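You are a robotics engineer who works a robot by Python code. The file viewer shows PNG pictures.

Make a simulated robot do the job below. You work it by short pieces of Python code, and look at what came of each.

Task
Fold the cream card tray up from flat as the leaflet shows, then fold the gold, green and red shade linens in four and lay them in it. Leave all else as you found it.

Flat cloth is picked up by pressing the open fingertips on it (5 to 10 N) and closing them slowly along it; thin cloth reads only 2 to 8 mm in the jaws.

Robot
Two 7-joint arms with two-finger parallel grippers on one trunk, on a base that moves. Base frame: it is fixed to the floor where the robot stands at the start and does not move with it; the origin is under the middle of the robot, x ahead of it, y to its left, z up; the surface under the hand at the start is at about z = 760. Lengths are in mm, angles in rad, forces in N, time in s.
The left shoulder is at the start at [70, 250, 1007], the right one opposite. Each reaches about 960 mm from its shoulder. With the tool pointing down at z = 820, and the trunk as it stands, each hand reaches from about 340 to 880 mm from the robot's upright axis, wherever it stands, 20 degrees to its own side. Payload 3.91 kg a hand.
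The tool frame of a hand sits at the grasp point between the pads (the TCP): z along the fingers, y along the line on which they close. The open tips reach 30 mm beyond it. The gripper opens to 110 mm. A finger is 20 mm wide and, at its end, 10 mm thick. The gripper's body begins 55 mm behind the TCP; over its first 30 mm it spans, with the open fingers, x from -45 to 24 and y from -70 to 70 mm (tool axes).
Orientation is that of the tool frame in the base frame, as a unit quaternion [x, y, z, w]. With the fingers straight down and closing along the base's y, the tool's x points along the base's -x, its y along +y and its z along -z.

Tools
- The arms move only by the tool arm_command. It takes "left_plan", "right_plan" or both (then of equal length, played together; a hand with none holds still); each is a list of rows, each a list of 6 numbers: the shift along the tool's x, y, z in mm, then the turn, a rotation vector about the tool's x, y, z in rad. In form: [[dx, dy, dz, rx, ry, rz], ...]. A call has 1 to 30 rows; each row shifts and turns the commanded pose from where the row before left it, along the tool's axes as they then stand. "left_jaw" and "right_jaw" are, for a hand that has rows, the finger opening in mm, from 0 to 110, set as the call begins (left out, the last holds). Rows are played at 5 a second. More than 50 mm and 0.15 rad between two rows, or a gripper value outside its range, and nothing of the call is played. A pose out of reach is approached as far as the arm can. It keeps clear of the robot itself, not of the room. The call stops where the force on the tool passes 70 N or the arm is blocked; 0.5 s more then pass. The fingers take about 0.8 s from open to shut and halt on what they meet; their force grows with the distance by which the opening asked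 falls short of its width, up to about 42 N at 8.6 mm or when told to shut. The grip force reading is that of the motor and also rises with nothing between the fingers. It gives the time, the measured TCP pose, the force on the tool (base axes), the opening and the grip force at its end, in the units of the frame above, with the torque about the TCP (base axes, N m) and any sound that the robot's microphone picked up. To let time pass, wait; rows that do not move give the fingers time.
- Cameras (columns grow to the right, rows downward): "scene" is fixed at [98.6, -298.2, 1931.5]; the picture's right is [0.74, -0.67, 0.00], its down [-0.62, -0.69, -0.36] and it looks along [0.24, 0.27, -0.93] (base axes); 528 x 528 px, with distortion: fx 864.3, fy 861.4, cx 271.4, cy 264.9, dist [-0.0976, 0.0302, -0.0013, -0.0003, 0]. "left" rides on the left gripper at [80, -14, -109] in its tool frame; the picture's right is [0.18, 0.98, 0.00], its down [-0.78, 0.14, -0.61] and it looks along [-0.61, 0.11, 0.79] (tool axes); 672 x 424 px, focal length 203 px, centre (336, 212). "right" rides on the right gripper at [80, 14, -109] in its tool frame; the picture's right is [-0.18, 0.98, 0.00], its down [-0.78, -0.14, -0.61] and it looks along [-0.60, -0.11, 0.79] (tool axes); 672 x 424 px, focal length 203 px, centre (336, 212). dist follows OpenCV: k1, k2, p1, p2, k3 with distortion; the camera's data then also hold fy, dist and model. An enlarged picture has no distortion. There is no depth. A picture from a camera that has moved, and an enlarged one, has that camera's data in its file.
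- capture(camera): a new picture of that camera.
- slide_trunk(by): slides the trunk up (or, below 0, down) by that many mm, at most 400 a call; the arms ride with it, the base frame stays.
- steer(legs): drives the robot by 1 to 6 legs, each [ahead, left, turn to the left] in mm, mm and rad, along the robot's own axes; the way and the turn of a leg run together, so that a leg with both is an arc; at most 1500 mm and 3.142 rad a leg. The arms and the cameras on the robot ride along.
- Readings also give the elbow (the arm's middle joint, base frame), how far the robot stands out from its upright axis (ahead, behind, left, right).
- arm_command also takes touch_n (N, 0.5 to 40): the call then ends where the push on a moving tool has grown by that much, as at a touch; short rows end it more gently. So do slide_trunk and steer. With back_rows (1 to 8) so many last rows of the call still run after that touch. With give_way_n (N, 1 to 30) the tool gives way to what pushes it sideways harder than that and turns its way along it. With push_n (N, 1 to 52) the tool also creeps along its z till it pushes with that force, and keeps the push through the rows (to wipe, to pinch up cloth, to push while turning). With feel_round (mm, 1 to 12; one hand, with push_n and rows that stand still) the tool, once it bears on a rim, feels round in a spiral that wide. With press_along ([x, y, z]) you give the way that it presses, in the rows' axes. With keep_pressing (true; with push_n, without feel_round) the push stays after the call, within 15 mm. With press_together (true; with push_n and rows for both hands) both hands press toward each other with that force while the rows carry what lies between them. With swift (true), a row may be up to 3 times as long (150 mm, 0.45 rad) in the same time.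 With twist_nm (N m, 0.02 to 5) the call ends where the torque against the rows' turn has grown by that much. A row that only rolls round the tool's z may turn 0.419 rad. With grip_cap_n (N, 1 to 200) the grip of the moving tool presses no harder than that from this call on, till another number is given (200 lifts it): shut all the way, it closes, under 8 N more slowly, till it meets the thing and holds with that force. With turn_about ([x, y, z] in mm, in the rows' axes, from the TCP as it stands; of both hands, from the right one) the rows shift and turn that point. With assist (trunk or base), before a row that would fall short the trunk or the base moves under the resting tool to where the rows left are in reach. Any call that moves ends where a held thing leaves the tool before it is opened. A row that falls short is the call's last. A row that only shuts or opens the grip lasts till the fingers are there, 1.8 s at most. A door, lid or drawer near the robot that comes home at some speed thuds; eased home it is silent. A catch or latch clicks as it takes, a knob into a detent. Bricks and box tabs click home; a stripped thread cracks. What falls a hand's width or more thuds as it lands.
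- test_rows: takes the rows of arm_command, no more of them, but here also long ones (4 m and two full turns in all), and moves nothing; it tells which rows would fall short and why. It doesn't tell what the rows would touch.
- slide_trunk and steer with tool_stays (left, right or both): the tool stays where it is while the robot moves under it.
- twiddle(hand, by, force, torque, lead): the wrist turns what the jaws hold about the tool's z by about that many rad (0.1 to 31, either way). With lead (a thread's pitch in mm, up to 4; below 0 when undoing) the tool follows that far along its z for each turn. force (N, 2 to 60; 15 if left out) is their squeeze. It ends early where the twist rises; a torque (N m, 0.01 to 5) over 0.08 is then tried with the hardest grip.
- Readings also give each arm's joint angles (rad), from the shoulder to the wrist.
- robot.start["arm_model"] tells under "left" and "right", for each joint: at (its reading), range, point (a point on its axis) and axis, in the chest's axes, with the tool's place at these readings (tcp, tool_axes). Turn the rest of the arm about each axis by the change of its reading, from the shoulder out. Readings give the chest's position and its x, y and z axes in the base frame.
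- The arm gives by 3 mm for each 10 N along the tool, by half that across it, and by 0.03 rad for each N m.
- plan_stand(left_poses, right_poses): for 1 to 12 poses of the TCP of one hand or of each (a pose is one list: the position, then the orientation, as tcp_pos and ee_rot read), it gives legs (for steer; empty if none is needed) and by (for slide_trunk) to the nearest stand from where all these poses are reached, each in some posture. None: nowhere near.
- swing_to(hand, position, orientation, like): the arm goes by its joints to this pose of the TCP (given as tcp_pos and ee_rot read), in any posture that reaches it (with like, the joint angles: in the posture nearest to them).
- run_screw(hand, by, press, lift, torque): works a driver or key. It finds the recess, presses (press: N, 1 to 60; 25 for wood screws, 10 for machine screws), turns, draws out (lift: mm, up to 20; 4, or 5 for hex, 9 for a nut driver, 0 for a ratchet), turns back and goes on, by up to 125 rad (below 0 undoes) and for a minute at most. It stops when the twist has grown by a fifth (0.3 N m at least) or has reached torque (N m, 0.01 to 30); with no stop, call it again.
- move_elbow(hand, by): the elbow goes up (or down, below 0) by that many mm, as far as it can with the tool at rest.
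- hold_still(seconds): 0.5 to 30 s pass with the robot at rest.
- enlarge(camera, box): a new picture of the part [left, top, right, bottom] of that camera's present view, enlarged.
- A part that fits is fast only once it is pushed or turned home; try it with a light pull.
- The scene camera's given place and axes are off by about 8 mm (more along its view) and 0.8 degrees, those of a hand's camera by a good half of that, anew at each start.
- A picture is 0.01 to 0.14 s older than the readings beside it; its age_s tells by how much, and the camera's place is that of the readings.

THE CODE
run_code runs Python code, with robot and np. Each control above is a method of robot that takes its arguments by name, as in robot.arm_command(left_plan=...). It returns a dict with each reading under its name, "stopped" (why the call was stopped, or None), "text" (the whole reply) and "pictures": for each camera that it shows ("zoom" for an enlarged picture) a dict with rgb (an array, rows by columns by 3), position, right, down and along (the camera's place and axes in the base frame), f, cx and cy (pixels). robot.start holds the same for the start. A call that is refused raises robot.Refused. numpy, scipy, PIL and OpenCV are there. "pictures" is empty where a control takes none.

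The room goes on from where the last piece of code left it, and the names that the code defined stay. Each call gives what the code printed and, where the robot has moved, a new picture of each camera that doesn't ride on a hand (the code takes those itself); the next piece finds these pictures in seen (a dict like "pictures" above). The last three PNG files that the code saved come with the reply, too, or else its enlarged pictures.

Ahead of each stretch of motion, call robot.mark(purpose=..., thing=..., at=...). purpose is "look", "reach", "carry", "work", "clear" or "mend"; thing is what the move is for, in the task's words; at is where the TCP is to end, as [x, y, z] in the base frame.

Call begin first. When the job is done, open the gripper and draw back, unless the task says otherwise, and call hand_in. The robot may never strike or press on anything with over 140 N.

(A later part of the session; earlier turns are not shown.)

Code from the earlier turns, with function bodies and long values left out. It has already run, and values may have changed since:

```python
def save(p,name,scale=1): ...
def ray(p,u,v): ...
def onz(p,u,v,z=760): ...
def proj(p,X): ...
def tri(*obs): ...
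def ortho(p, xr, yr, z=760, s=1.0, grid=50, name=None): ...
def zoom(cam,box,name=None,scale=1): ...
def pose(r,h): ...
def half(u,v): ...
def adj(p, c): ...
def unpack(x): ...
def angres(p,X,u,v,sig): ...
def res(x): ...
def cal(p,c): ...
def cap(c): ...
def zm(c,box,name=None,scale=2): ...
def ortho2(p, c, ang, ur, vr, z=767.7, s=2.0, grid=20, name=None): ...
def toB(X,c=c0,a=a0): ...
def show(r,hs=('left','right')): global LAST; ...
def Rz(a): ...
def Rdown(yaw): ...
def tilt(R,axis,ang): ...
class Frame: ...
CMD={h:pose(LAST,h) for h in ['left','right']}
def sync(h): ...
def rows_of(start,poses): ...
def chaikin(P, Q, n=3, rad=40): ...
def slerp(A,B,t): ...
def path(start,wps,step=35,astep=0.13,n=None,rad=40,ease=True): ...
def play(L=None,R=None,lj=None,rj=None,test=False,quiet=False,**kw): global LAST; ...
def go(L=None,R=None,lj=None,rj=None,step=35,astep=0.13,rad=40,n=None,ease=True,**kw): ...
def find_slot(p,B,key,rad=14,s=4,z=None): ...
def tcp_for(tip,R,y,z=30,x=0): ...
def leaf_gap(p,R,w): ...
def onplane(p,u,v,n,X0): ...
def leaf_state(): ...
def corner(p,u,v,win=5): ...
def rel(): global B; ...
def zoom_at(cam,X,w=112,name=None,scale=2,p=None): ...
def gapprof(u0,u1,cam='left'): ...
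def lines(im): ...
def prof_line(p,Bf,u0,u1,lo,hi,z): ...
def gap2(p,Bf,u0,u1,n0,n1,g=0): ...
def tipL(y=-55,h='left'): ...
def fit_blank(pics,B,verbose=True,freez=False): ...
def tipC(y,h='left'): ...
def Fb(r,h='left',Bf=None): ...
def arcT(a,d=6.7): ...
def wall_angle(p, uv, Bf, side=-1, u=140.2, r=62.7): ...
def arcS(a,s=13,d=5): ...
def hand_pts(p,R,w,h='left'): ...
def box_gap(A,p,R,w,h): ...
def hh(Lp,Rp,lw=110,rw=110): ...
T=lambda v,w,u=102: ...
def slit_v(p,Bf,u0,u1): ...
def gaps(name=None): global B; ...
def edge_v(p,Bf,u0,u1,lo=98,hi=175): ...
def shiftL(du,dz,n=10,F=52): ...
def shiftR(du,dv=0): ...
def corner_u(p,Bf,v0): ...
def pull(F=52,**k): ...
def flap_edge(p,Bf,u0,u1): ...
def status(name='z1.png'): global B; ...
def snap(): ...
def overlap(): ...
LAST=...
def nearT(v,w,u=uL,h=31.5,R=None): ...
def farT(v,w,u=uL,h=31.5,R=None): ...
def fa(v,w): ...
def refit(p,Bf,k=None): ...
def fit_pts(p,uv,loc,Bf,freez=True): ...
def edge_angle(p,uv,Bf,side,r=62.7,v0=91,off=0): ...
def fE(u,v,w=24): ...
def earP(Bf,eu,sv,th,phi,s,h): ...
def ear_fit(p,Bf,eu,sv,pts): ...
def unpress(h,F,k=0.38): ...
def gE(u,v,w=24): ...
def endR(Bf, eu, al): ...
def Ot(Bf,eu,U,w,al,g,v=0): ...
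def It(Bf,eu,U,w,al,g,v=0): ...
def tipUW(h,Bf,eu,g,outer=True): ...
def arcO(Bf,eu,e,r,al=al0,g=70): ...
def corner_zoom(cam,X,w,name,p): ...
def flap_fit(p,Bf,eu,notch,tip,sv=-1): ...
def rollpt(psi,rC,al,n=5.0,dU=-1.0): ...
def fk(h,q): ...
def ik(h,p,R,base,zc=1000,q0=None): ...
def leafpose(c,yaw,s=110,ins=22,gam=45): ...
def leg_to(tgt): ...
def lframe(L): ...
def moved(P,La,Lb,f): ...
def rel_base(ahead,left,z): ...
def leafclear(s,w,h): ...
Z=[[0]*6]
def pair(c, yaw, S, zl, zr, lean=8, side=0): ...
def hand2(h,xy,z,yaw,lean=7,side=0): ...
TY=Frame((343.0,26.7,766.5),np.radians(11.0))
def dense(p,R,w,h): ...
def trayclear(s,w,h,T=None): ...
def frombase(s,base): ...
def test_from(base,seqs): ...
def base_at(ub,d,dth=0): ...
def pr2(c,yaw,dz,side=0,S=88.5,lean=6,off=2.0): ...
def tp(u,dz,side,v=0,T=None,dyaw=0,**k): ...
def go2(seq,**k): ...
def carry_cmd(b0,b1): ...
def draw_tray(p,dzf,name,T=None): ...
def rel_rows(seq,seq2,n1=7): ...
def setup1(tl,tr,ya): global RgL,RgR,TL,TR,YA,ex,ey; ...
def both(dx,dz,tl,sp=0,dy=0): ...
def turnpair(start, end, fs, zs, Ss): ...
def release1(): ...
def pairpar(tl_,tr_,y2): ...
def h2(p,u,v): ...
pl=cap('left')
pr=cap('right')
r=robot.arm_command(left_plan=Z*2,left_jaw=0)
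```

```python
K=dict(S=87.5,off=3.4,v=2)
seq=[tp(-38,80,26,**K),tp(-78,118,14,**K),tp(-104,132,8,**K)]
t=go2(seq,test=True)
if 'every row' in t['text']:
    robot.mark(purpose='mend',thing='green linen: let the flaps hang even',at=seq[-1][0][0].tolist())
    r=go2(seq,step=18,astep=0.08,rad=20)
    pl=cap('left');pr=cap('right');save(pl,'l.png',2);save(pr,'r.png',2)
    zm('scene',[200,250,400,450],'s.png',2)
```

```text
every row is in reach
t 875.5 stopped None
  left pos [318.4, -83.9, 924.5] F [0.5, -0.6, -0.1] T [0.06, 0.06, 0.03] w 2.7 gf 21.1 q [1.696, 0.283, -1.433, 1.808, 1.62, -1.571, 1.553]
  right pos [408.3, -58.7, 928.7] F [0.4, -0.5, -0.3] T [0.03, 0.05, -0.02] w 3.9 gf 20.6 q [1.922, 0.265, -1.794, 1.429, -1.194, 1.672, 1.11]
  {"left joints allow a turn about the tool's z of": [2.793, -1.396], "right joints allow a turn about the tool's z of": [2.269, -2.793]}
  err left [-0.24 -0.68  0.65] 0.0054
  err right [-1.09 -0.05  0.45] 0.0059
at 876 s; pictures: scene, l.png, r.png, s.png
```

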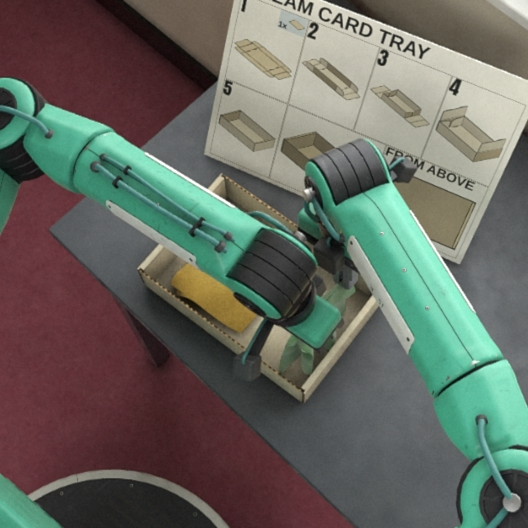

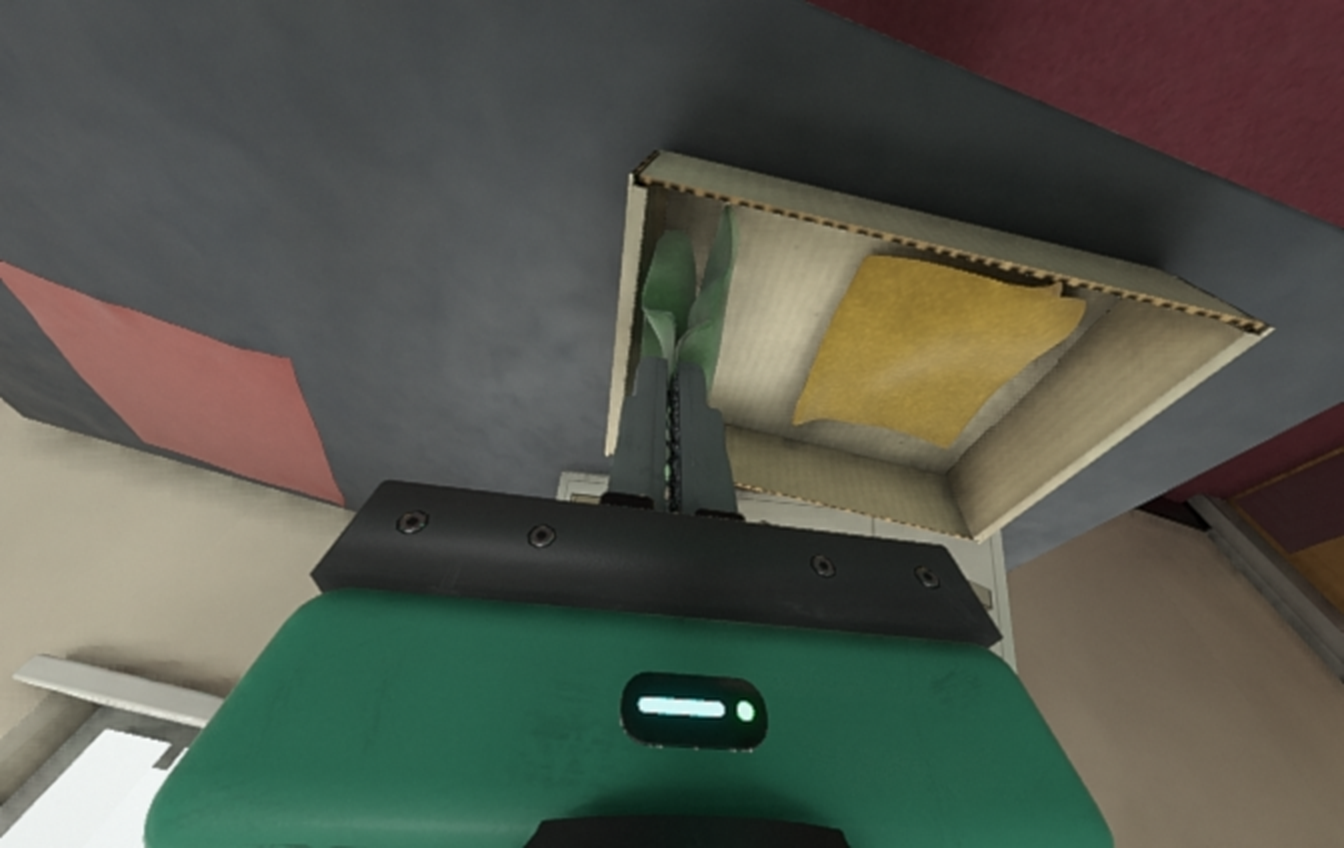

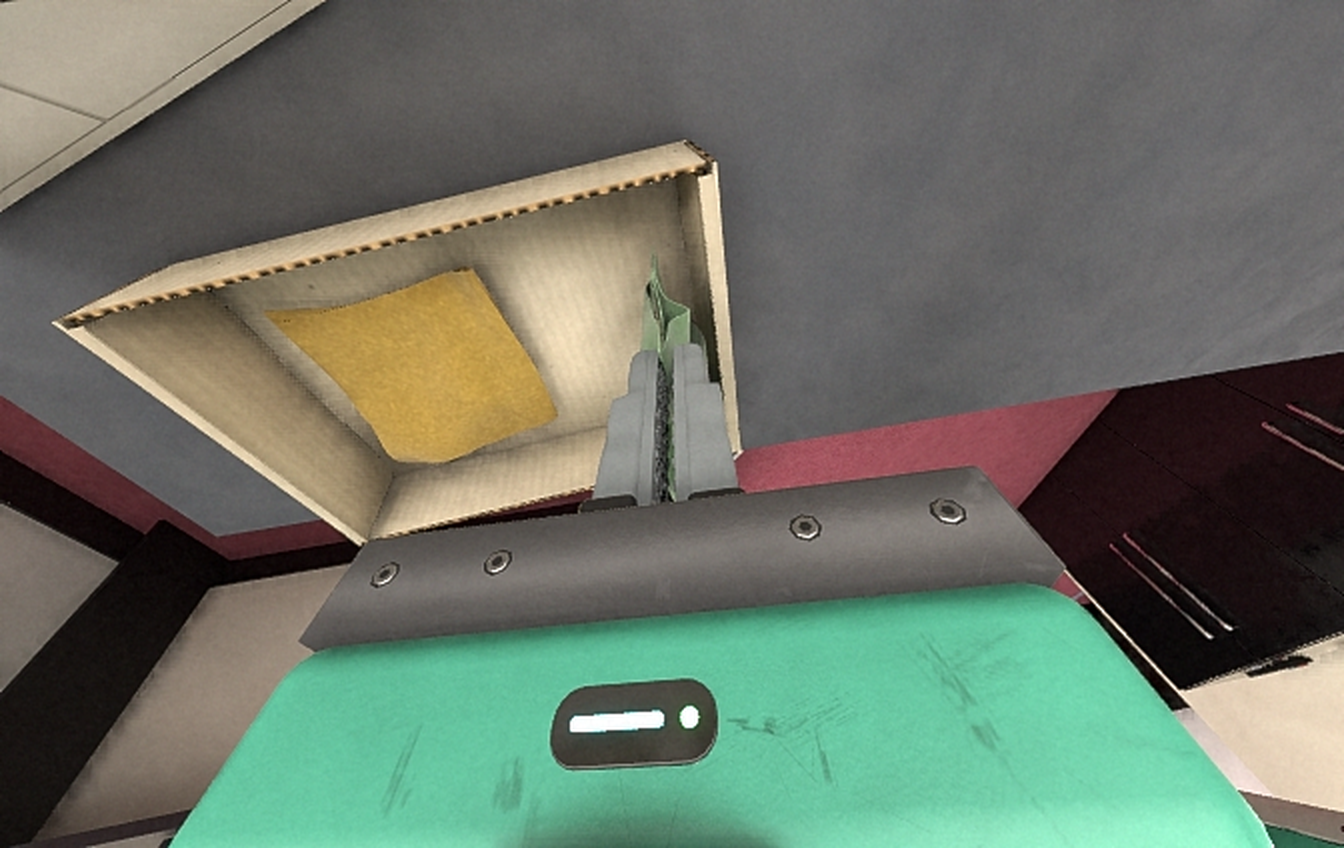

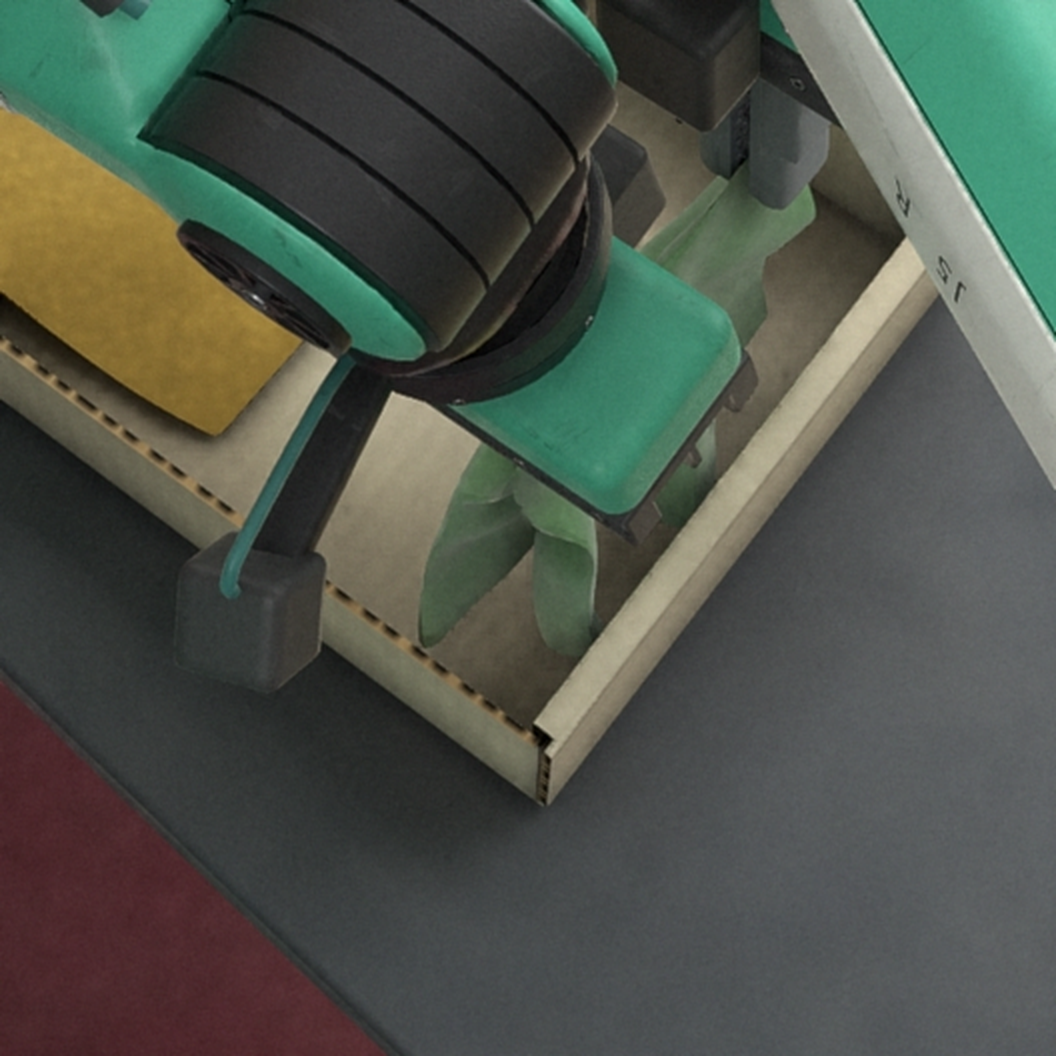

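```python
s_=zm('scene',[200,250,400,450],'s.png',2)
a=zm('left',[280,90,410,200],'l.png',2);b=zm('right',[270,110,400,200],'r.png',2)
for nm,(u1,v1),(u2,v2) in(('left flap',(426,648),(726,205)),('right flap',(572,657),(676,230))):
    X=tri(h2(s_,u1,v1),h2(pl,u2,v2)); print(nm,TY.inv(X[0]),X[1])
for d in(100,108,116): print(d,TY.inv(onz(pr,*half(655,255),766.7+132-d)))
```

```text
left flap [-101.5   -88.58   54.59] [1.3, 1.3]
right flap [-126.31  -57.79    7.29] [1.0, 1.0]
100 [-107.61   51.68   32.2 ]
108 [-108.04   48.69   24.2 ]
116 [-108.48   45.69   16.2 ]
at 876 s; pictures: s.png, l.png, r.png
```

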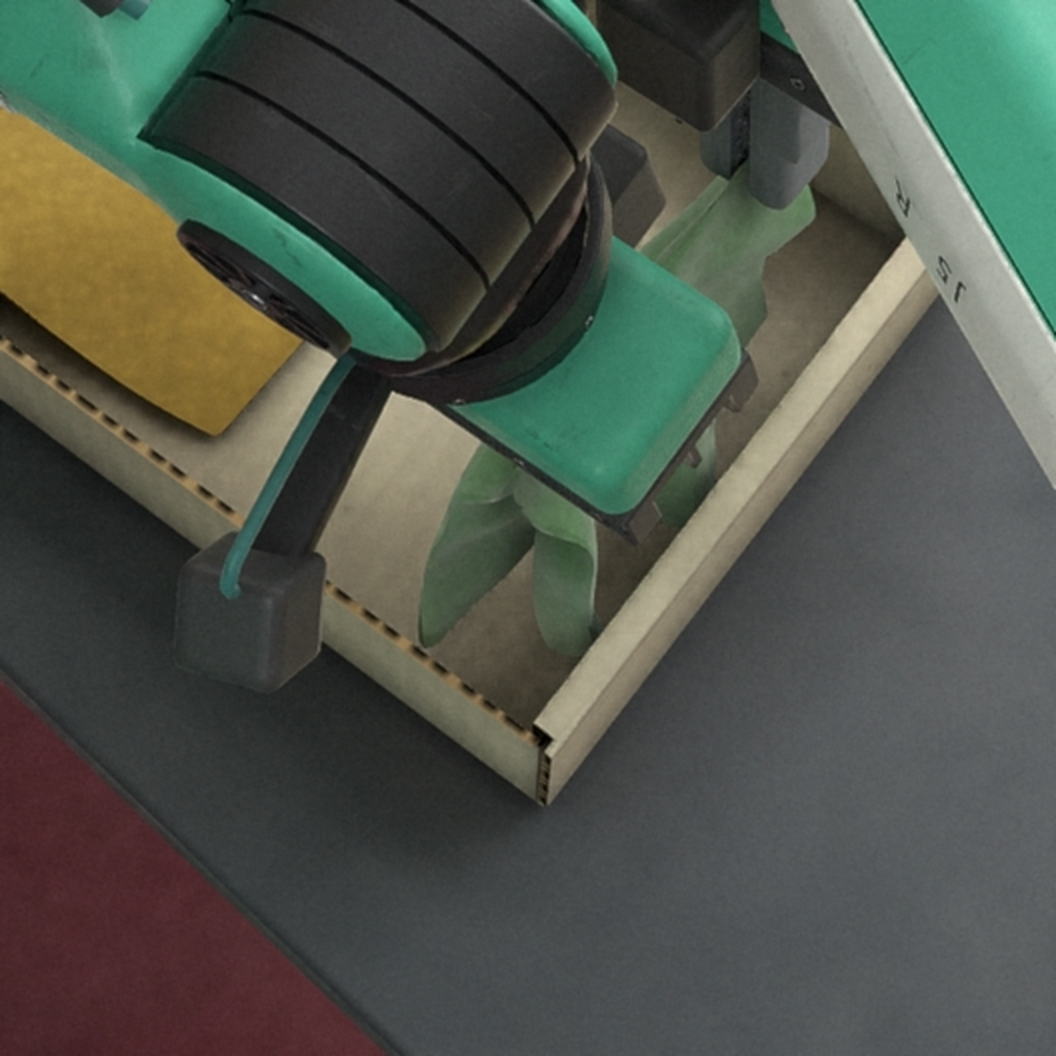

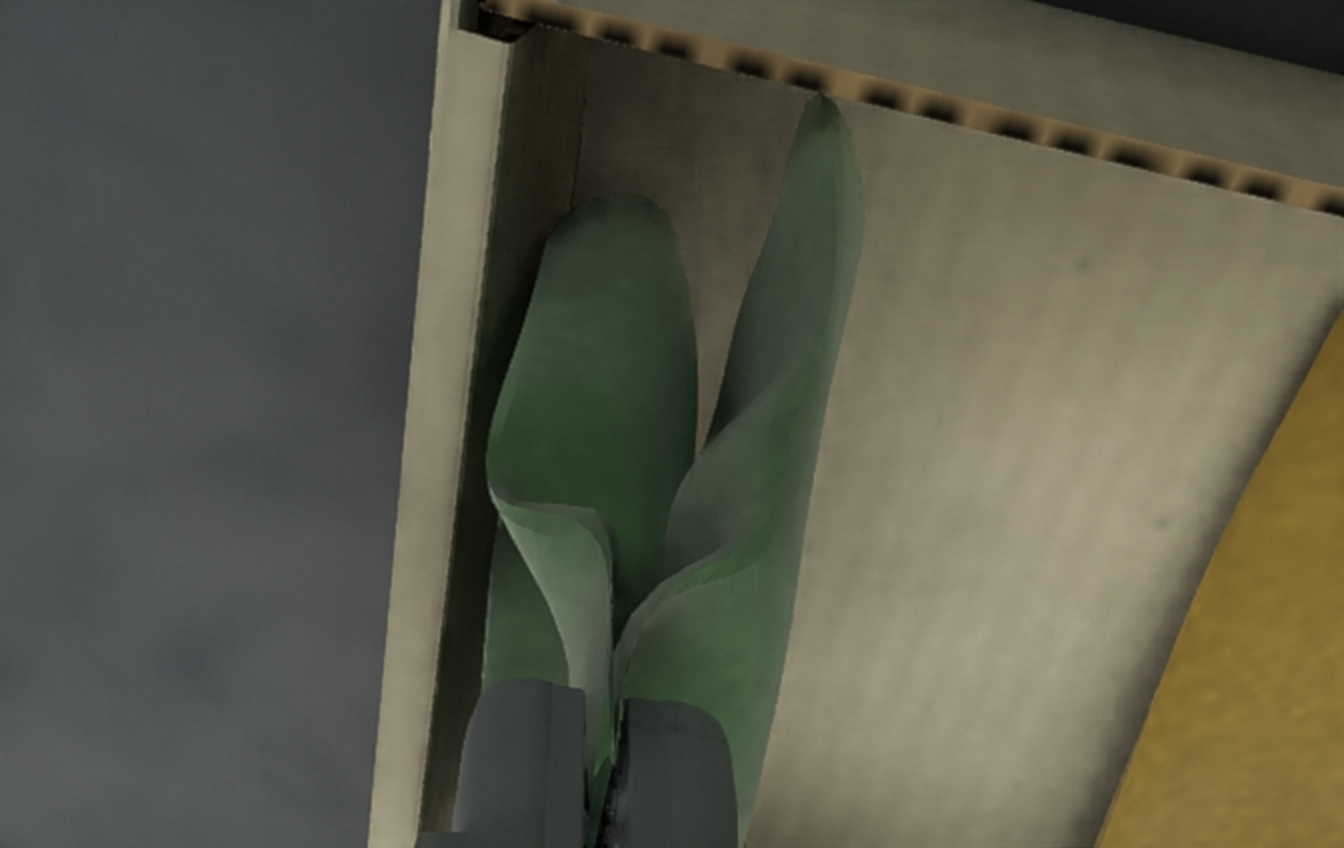

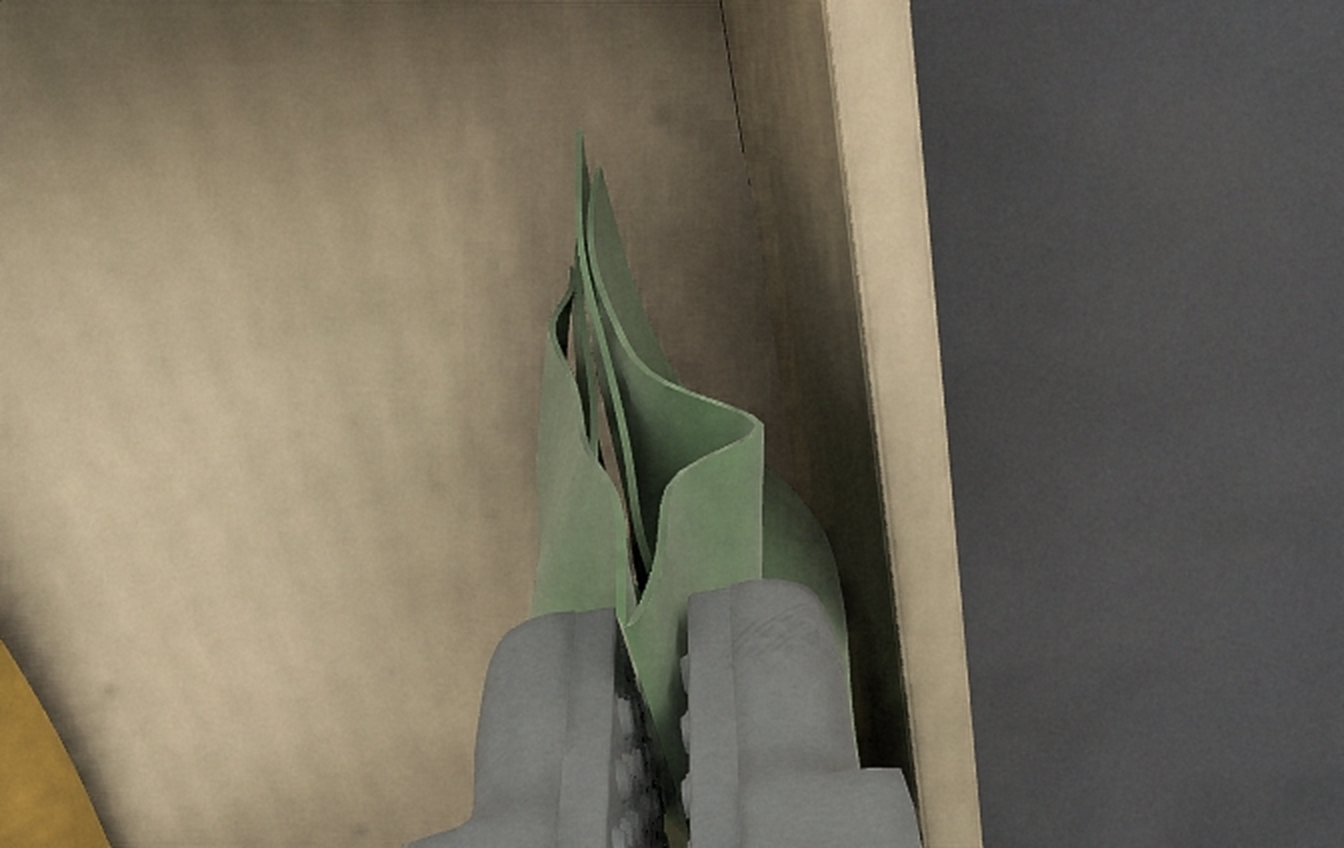

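```python
K=dict(S=87.5,off=3.4)
seq=[tp(-124,128,12,v=13,**K),tp(-86,100,22,v=11,**K),tp(-62,70,28,v=8,**K),tp(-30,34,34,v=4,**K),tp(-10,24,35,v=4,**K)]
for a_,b_ in seq: print(trayclear(a_,18,'left'),trayclear(b_,18,'right'))
t=go2(seq,test=True)
if 'every row' in t['text']:
    robot.mark(purpose='carry',thing='green linen: lay it in the right half of the tray',at=seq[-1][0][0].tolist())
    r=go2(seq,step=17,astep=0.08,rad=12)
    pl=cap('left');pr=cap('right')
    a=zm('left',[240,100,380,240],'l.png',2);b=zm('right',[310,100,450,250],'r.png',2)
    s_=zm('scene',[210,280,330,400],'s.png',2)
```

```text
[217, 63, 75, 125] [212, 65, 148, 62]
[153, 49, 53, 115] [147, 53, 137, 36]
[108, 54, 42, 102] [102, 61, 116, 26]
[51, 86, 15, 93] [45, 93, 101, 7]
[27, 106, 13, 93] [21, 113, 101, 6]
every row is in reach
t 878.7 stopped None
  left pos [299.8, 21.8, 811.5] F [1.6, -1.0, 0.6] T [0.09, -0.04, 0.06] w 2.7 gf 21.3 q [1.316, 0.766, -1.377, 2.073, 1.478, -1.056, 1.312]
  right pos [390.1, 46.5, 814.9] F [-0.7, -0.5, 0.0] T [0.02, 0.08, -0.06] w 3.9 gf 20.0 q [1.765, -0.237, -2.021, 0.993, -1.297, 1.871, 1.147]
  {"left joints allow a turn about the tool's z of": [2.793, -1.571], "right joints allow a turn about the tool's z of": [1.92, -2.967]}
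  err left [-0.39 -0.36  0.76] 0.0043
  err right [-0.84 -0.23 -0.24] 0.0031
at 879 s; pictures: scene, l.png, r.png, s.png
```

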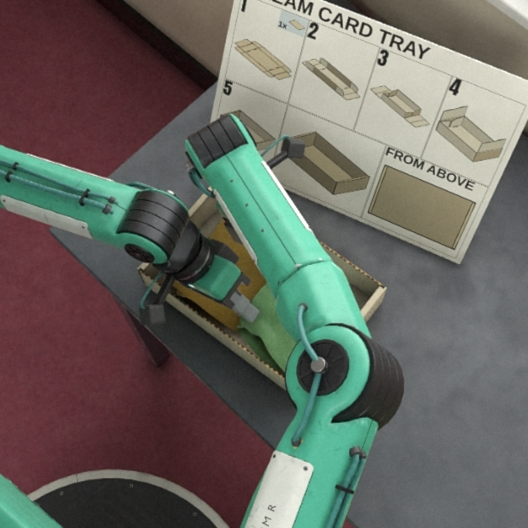

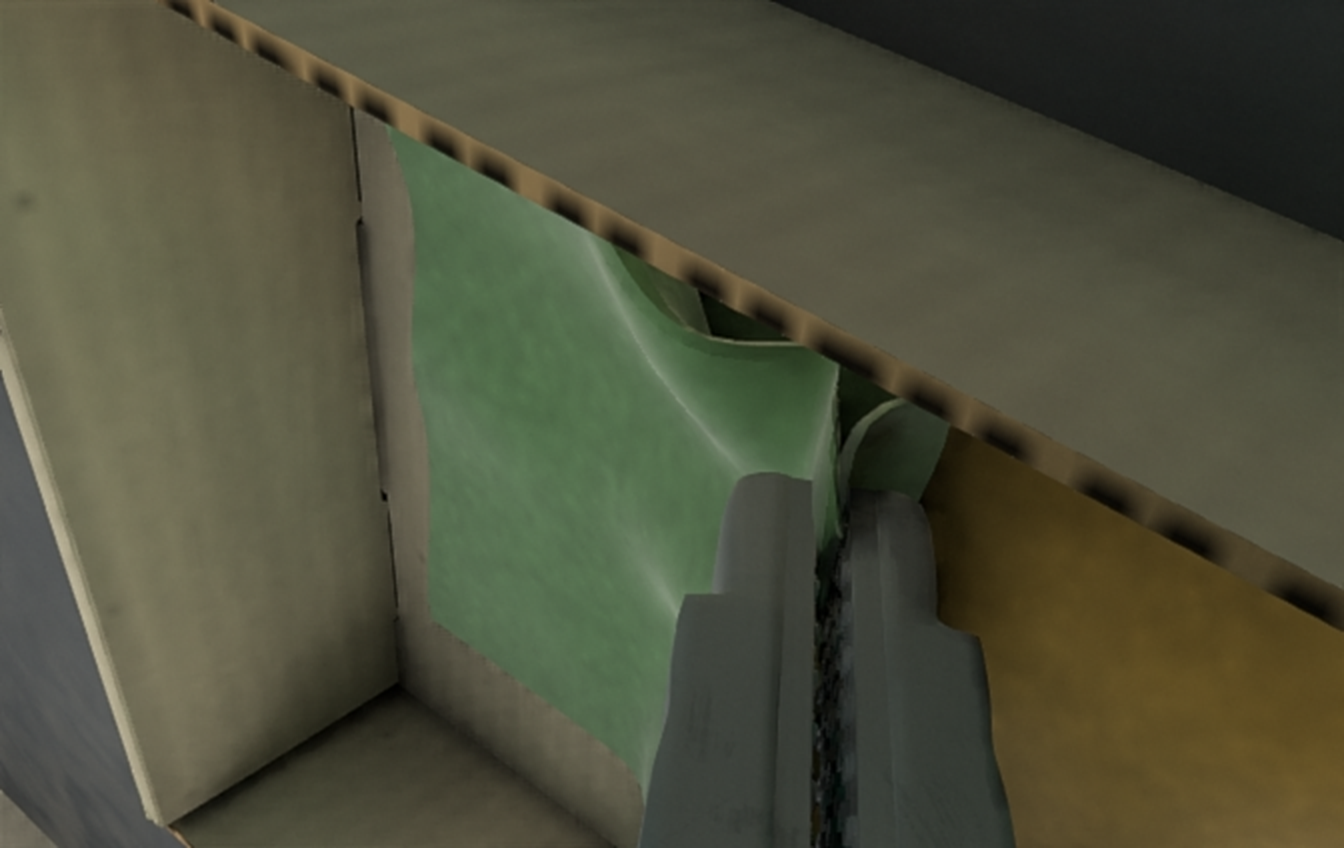

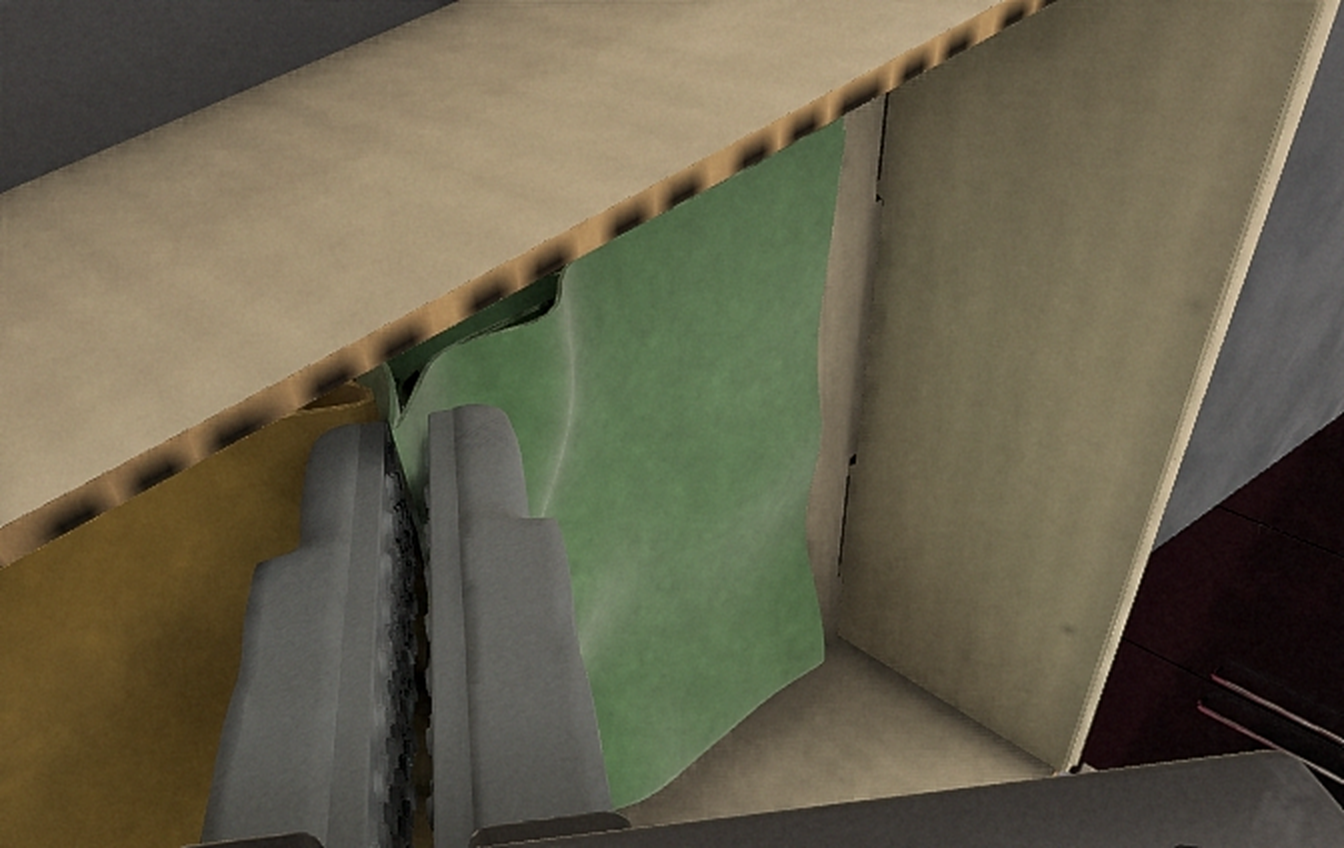

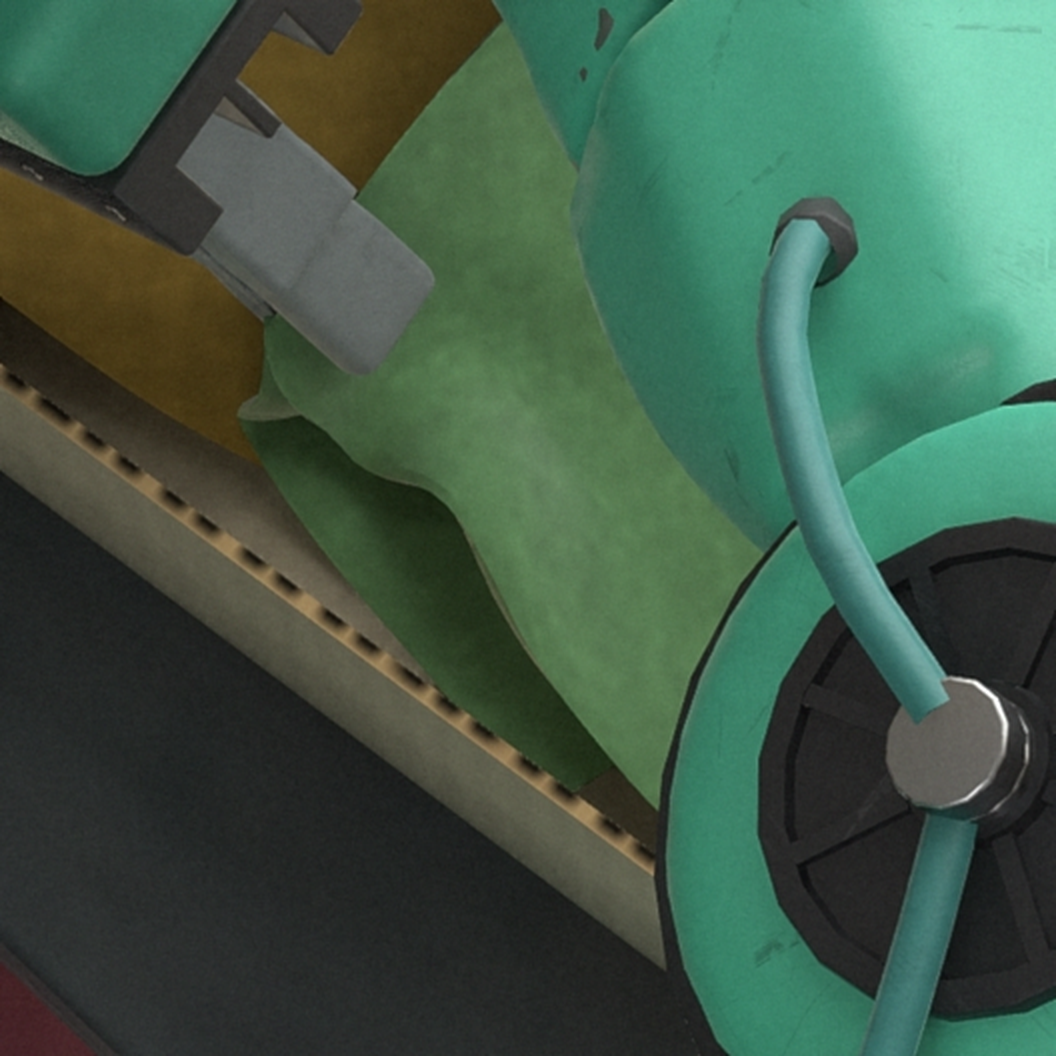

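```python
for z in(770,776,782): print(z,'top near',TY.inv(onz(b,*half(823,660),z)),'bottom near',TY.inv(onz(s_,*half(572,792),z)),'bottom edge pt',TY.inv(onz(s_,*half(610,768),z)),'far',TY.inv(onz(a,*half(432,622),z-4)))
print('wall corners',TY.inv(onz(b,*half(840,635),766.5)),TY.inv(onz(a,*half(398,683),762.3)))
for uv in((243,415),(440,490),(530,660),(658,808)): print(uv,TY.inv(onz(s_,*half(*uv),785)))
```

```text
770 top near [-121.43  -90.49    3.5 ] bottom near [-84.29 -78.75   3.5 ] bottom edge pt [-86.7  -72.01   3.5 ] far [-119.4    56.68   -0.5 ]
776 top near [-113.36  -80.01    9.5 ] bottom near [-85.24 -79.9    9.5 ] bottom edge pt [-87.64 -73.2    9.5 ] far [-111.91   47.98    5.5 ]
782 top near [-105.3   -69.53   15.5 ] bottom near [-86.2  -81.05  15.5 ] bottom edge pt [-88.58 -74.39  15.5 ] far [-104.41   39.27   11.5 ]
wall corners [-132.4   -91.62    0.  ] [-138.54   92.55   -4.2 ]
(243, 415) [ -7.74 -64.77  18.5 ]
(440, 490) [-40.25 -55.52  18.5 ]
(530, 660) [-68.51 -68.82  18.5 ]
(658, 808) [-98.88 -75.51  18.5 ]
at 879 s; pictures: none, as the robot has not moved
```

```python
seq=[tp(-8,25,35,v=3,**K),tp(15,25,28,v=2,**K),tp(22,52,25,v=2,**K),tp(20,118,10,v=0,**K)]
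for a_,b_ in seq: print(trayclear(a_,18,'left'),trayclear(b_,18,'right'))
L,R,L2,R2=rel_rows(seq[1:2],seq[2:],5)
L=[seq[0][0]]*2+L+L2; R=[seq[0][1]]*2+R+R2
t=play(L,R,test=True)
if 'every row' in t['text']:
    robot.mark(purpose='clear',thing='green linen: let go in the tray',at=L[-1][0].tolist())
    r=play(L,R,lj=18,rj=18)
    pl=cap('left');pr=cap('right')
    a=zm('left',[190,70,400,220],'l.png',2);b=zm('right',[290,70,500,230],'r.png',2)
    s_=zm('scene',[190,240,390,440],'s.png',2)
```

```text
[25, 108, 13, 94] [20, 115, 100, 7]
[19, 130, 14, 95] [13, 137, 99, 10]
[35, 137, 33, 102] [32, 144, 106, 30]
[112, 144, 60, 133] [106, 151, 133, 60]
every row is in reach
t 881.6 stopped None
  left pos [292.6, 39.8, 910.2] F [0.2, -0.3, -0.2] T [0.04, 0.01, 0.03] w 17.6 gf 0.1 q [1.648, 0.62, -1.401, 2.011, 1.641, -1.55, 1.426]
  right pos [383.7, 65.0, 914.1] F [0.3, -0.2, -0.4] T [0.02, 0.05, -0.01] w 17.9 gf 0.1 q [1.874, -0.045, -1.773, 1.157, -1.19, 1.707, 1.155]
  {"left joints allow a turn about the tool's z of": [2.793, -1.571], "right joints allow a turn about the tool's z of": [1.92, -2.967]}
  err left [-0.22  0.67  0.52] 0.0034
  err right [0.13 1.3  0.02] 0.0087
at 882 s; pictures: scene, l.png, r.png, s.png
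```

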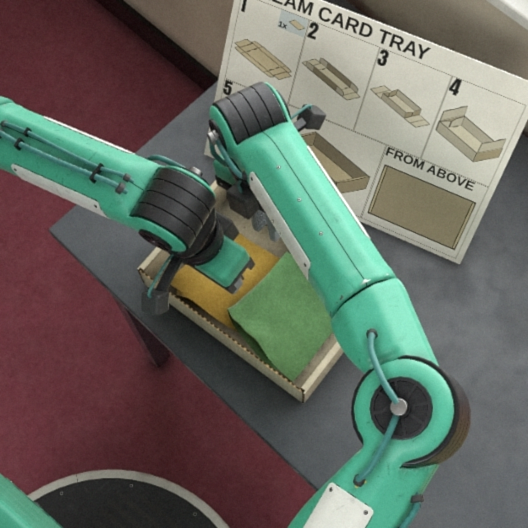

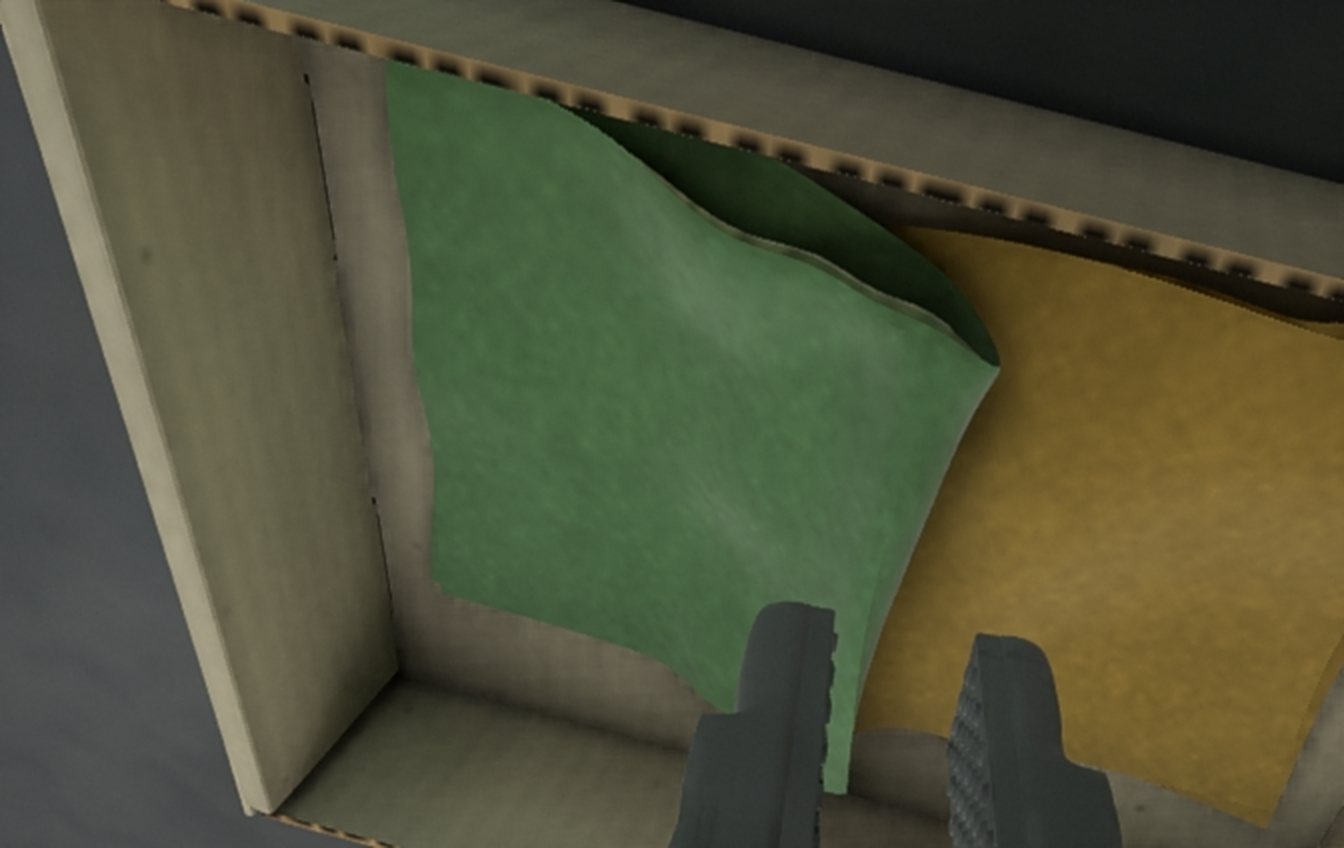

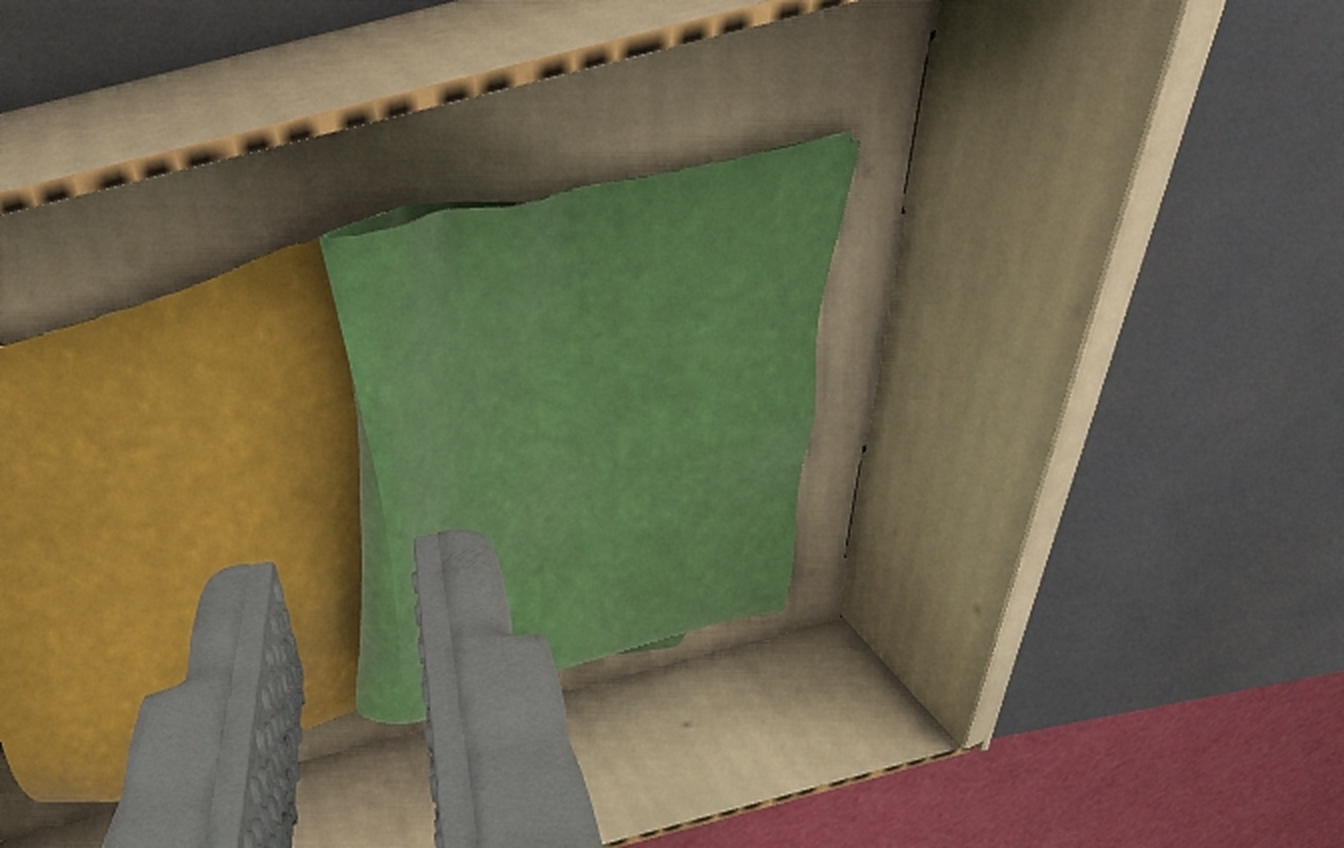

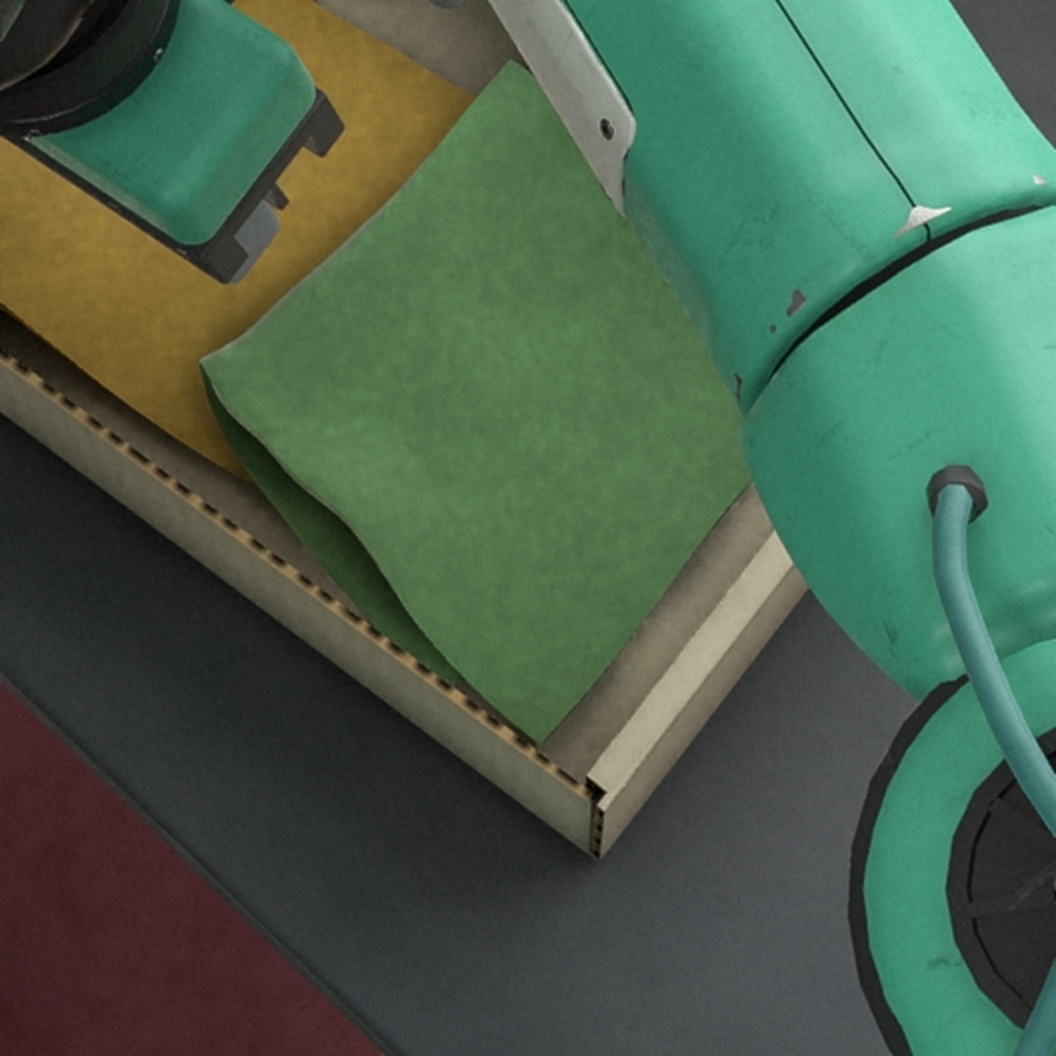

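```python
setup1((697.0,-424.5),(707.6,-627.5),np.radians(3.0)); RgR=Rdown(YA-np.pi/2)
bR=(-60,-562,0.052); D=-170
hov=both(0,55,0)
lay1=[(0,0,0),(-4,60,0),(-40,128,4),(D+40,128,12),(D+34,110,16),(D-18,62,30),(D-66,20,39),(D-82,11,42),(D-112,13,42),(D-118,30,36)]
# emulate: hands as they stand relative to the base
x,y,th=LAST['robot x, y, heading']; M=Rz(bR[2]-th)
st=tuple((M@(CMD[h][0]-[x,y,0])+[bR[0],bR[1],0],M@CMD[h][1]) for h in('left','right'))
W=turnpair(st,hov,(0.2,0.5,0.78),(6,8,6),(140,178,196))
print(st[0][0],st[1][0]); print(test_from(bR,W+[both(*x) for x in lay1]))
leg=leg_to(bR); print(leg)
robot.mark(purpose='reach',thing='red linen',at=both(0,0,0)[0][0].tolist())
r=robot.steer(legs=[leg]); show(r); print(r['robot x, y, heading']); sync('left');sync('right')
pl=cap('left');pr=cap('right');save(pl,'l.png',2);save(pr,'r.png',2)
```

```text
[ 445.09 -459.38  909.68] [ 538.26 -446.78  914.08]
every row is in reach
[83.18710636756042, -446.9722025700096, -0.13]
t 884.6 stopped None
  left pos [444.5, -455.6, 910.1] F [0.4, -0.5, 0.0] T [0.06, 0.03, 0.02] w 17.6 gf 0.1 q [1.648, 0.62, -1.401, 2.012, 1.641, -1.548, 1.426]
  right pos [538.1, -442.7, 914.2] F [0.2, -0.5, -0.5] T [0.05, 0.03, -0.01] w 17.9 gf 0.1 q [1.873, -0.044, -1.77, 1.157, -1.187, 1.705, 1.154]
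[-61.9, -555.9, 0.053]
at 885 s; pictures: scene, l.png, r.png
```

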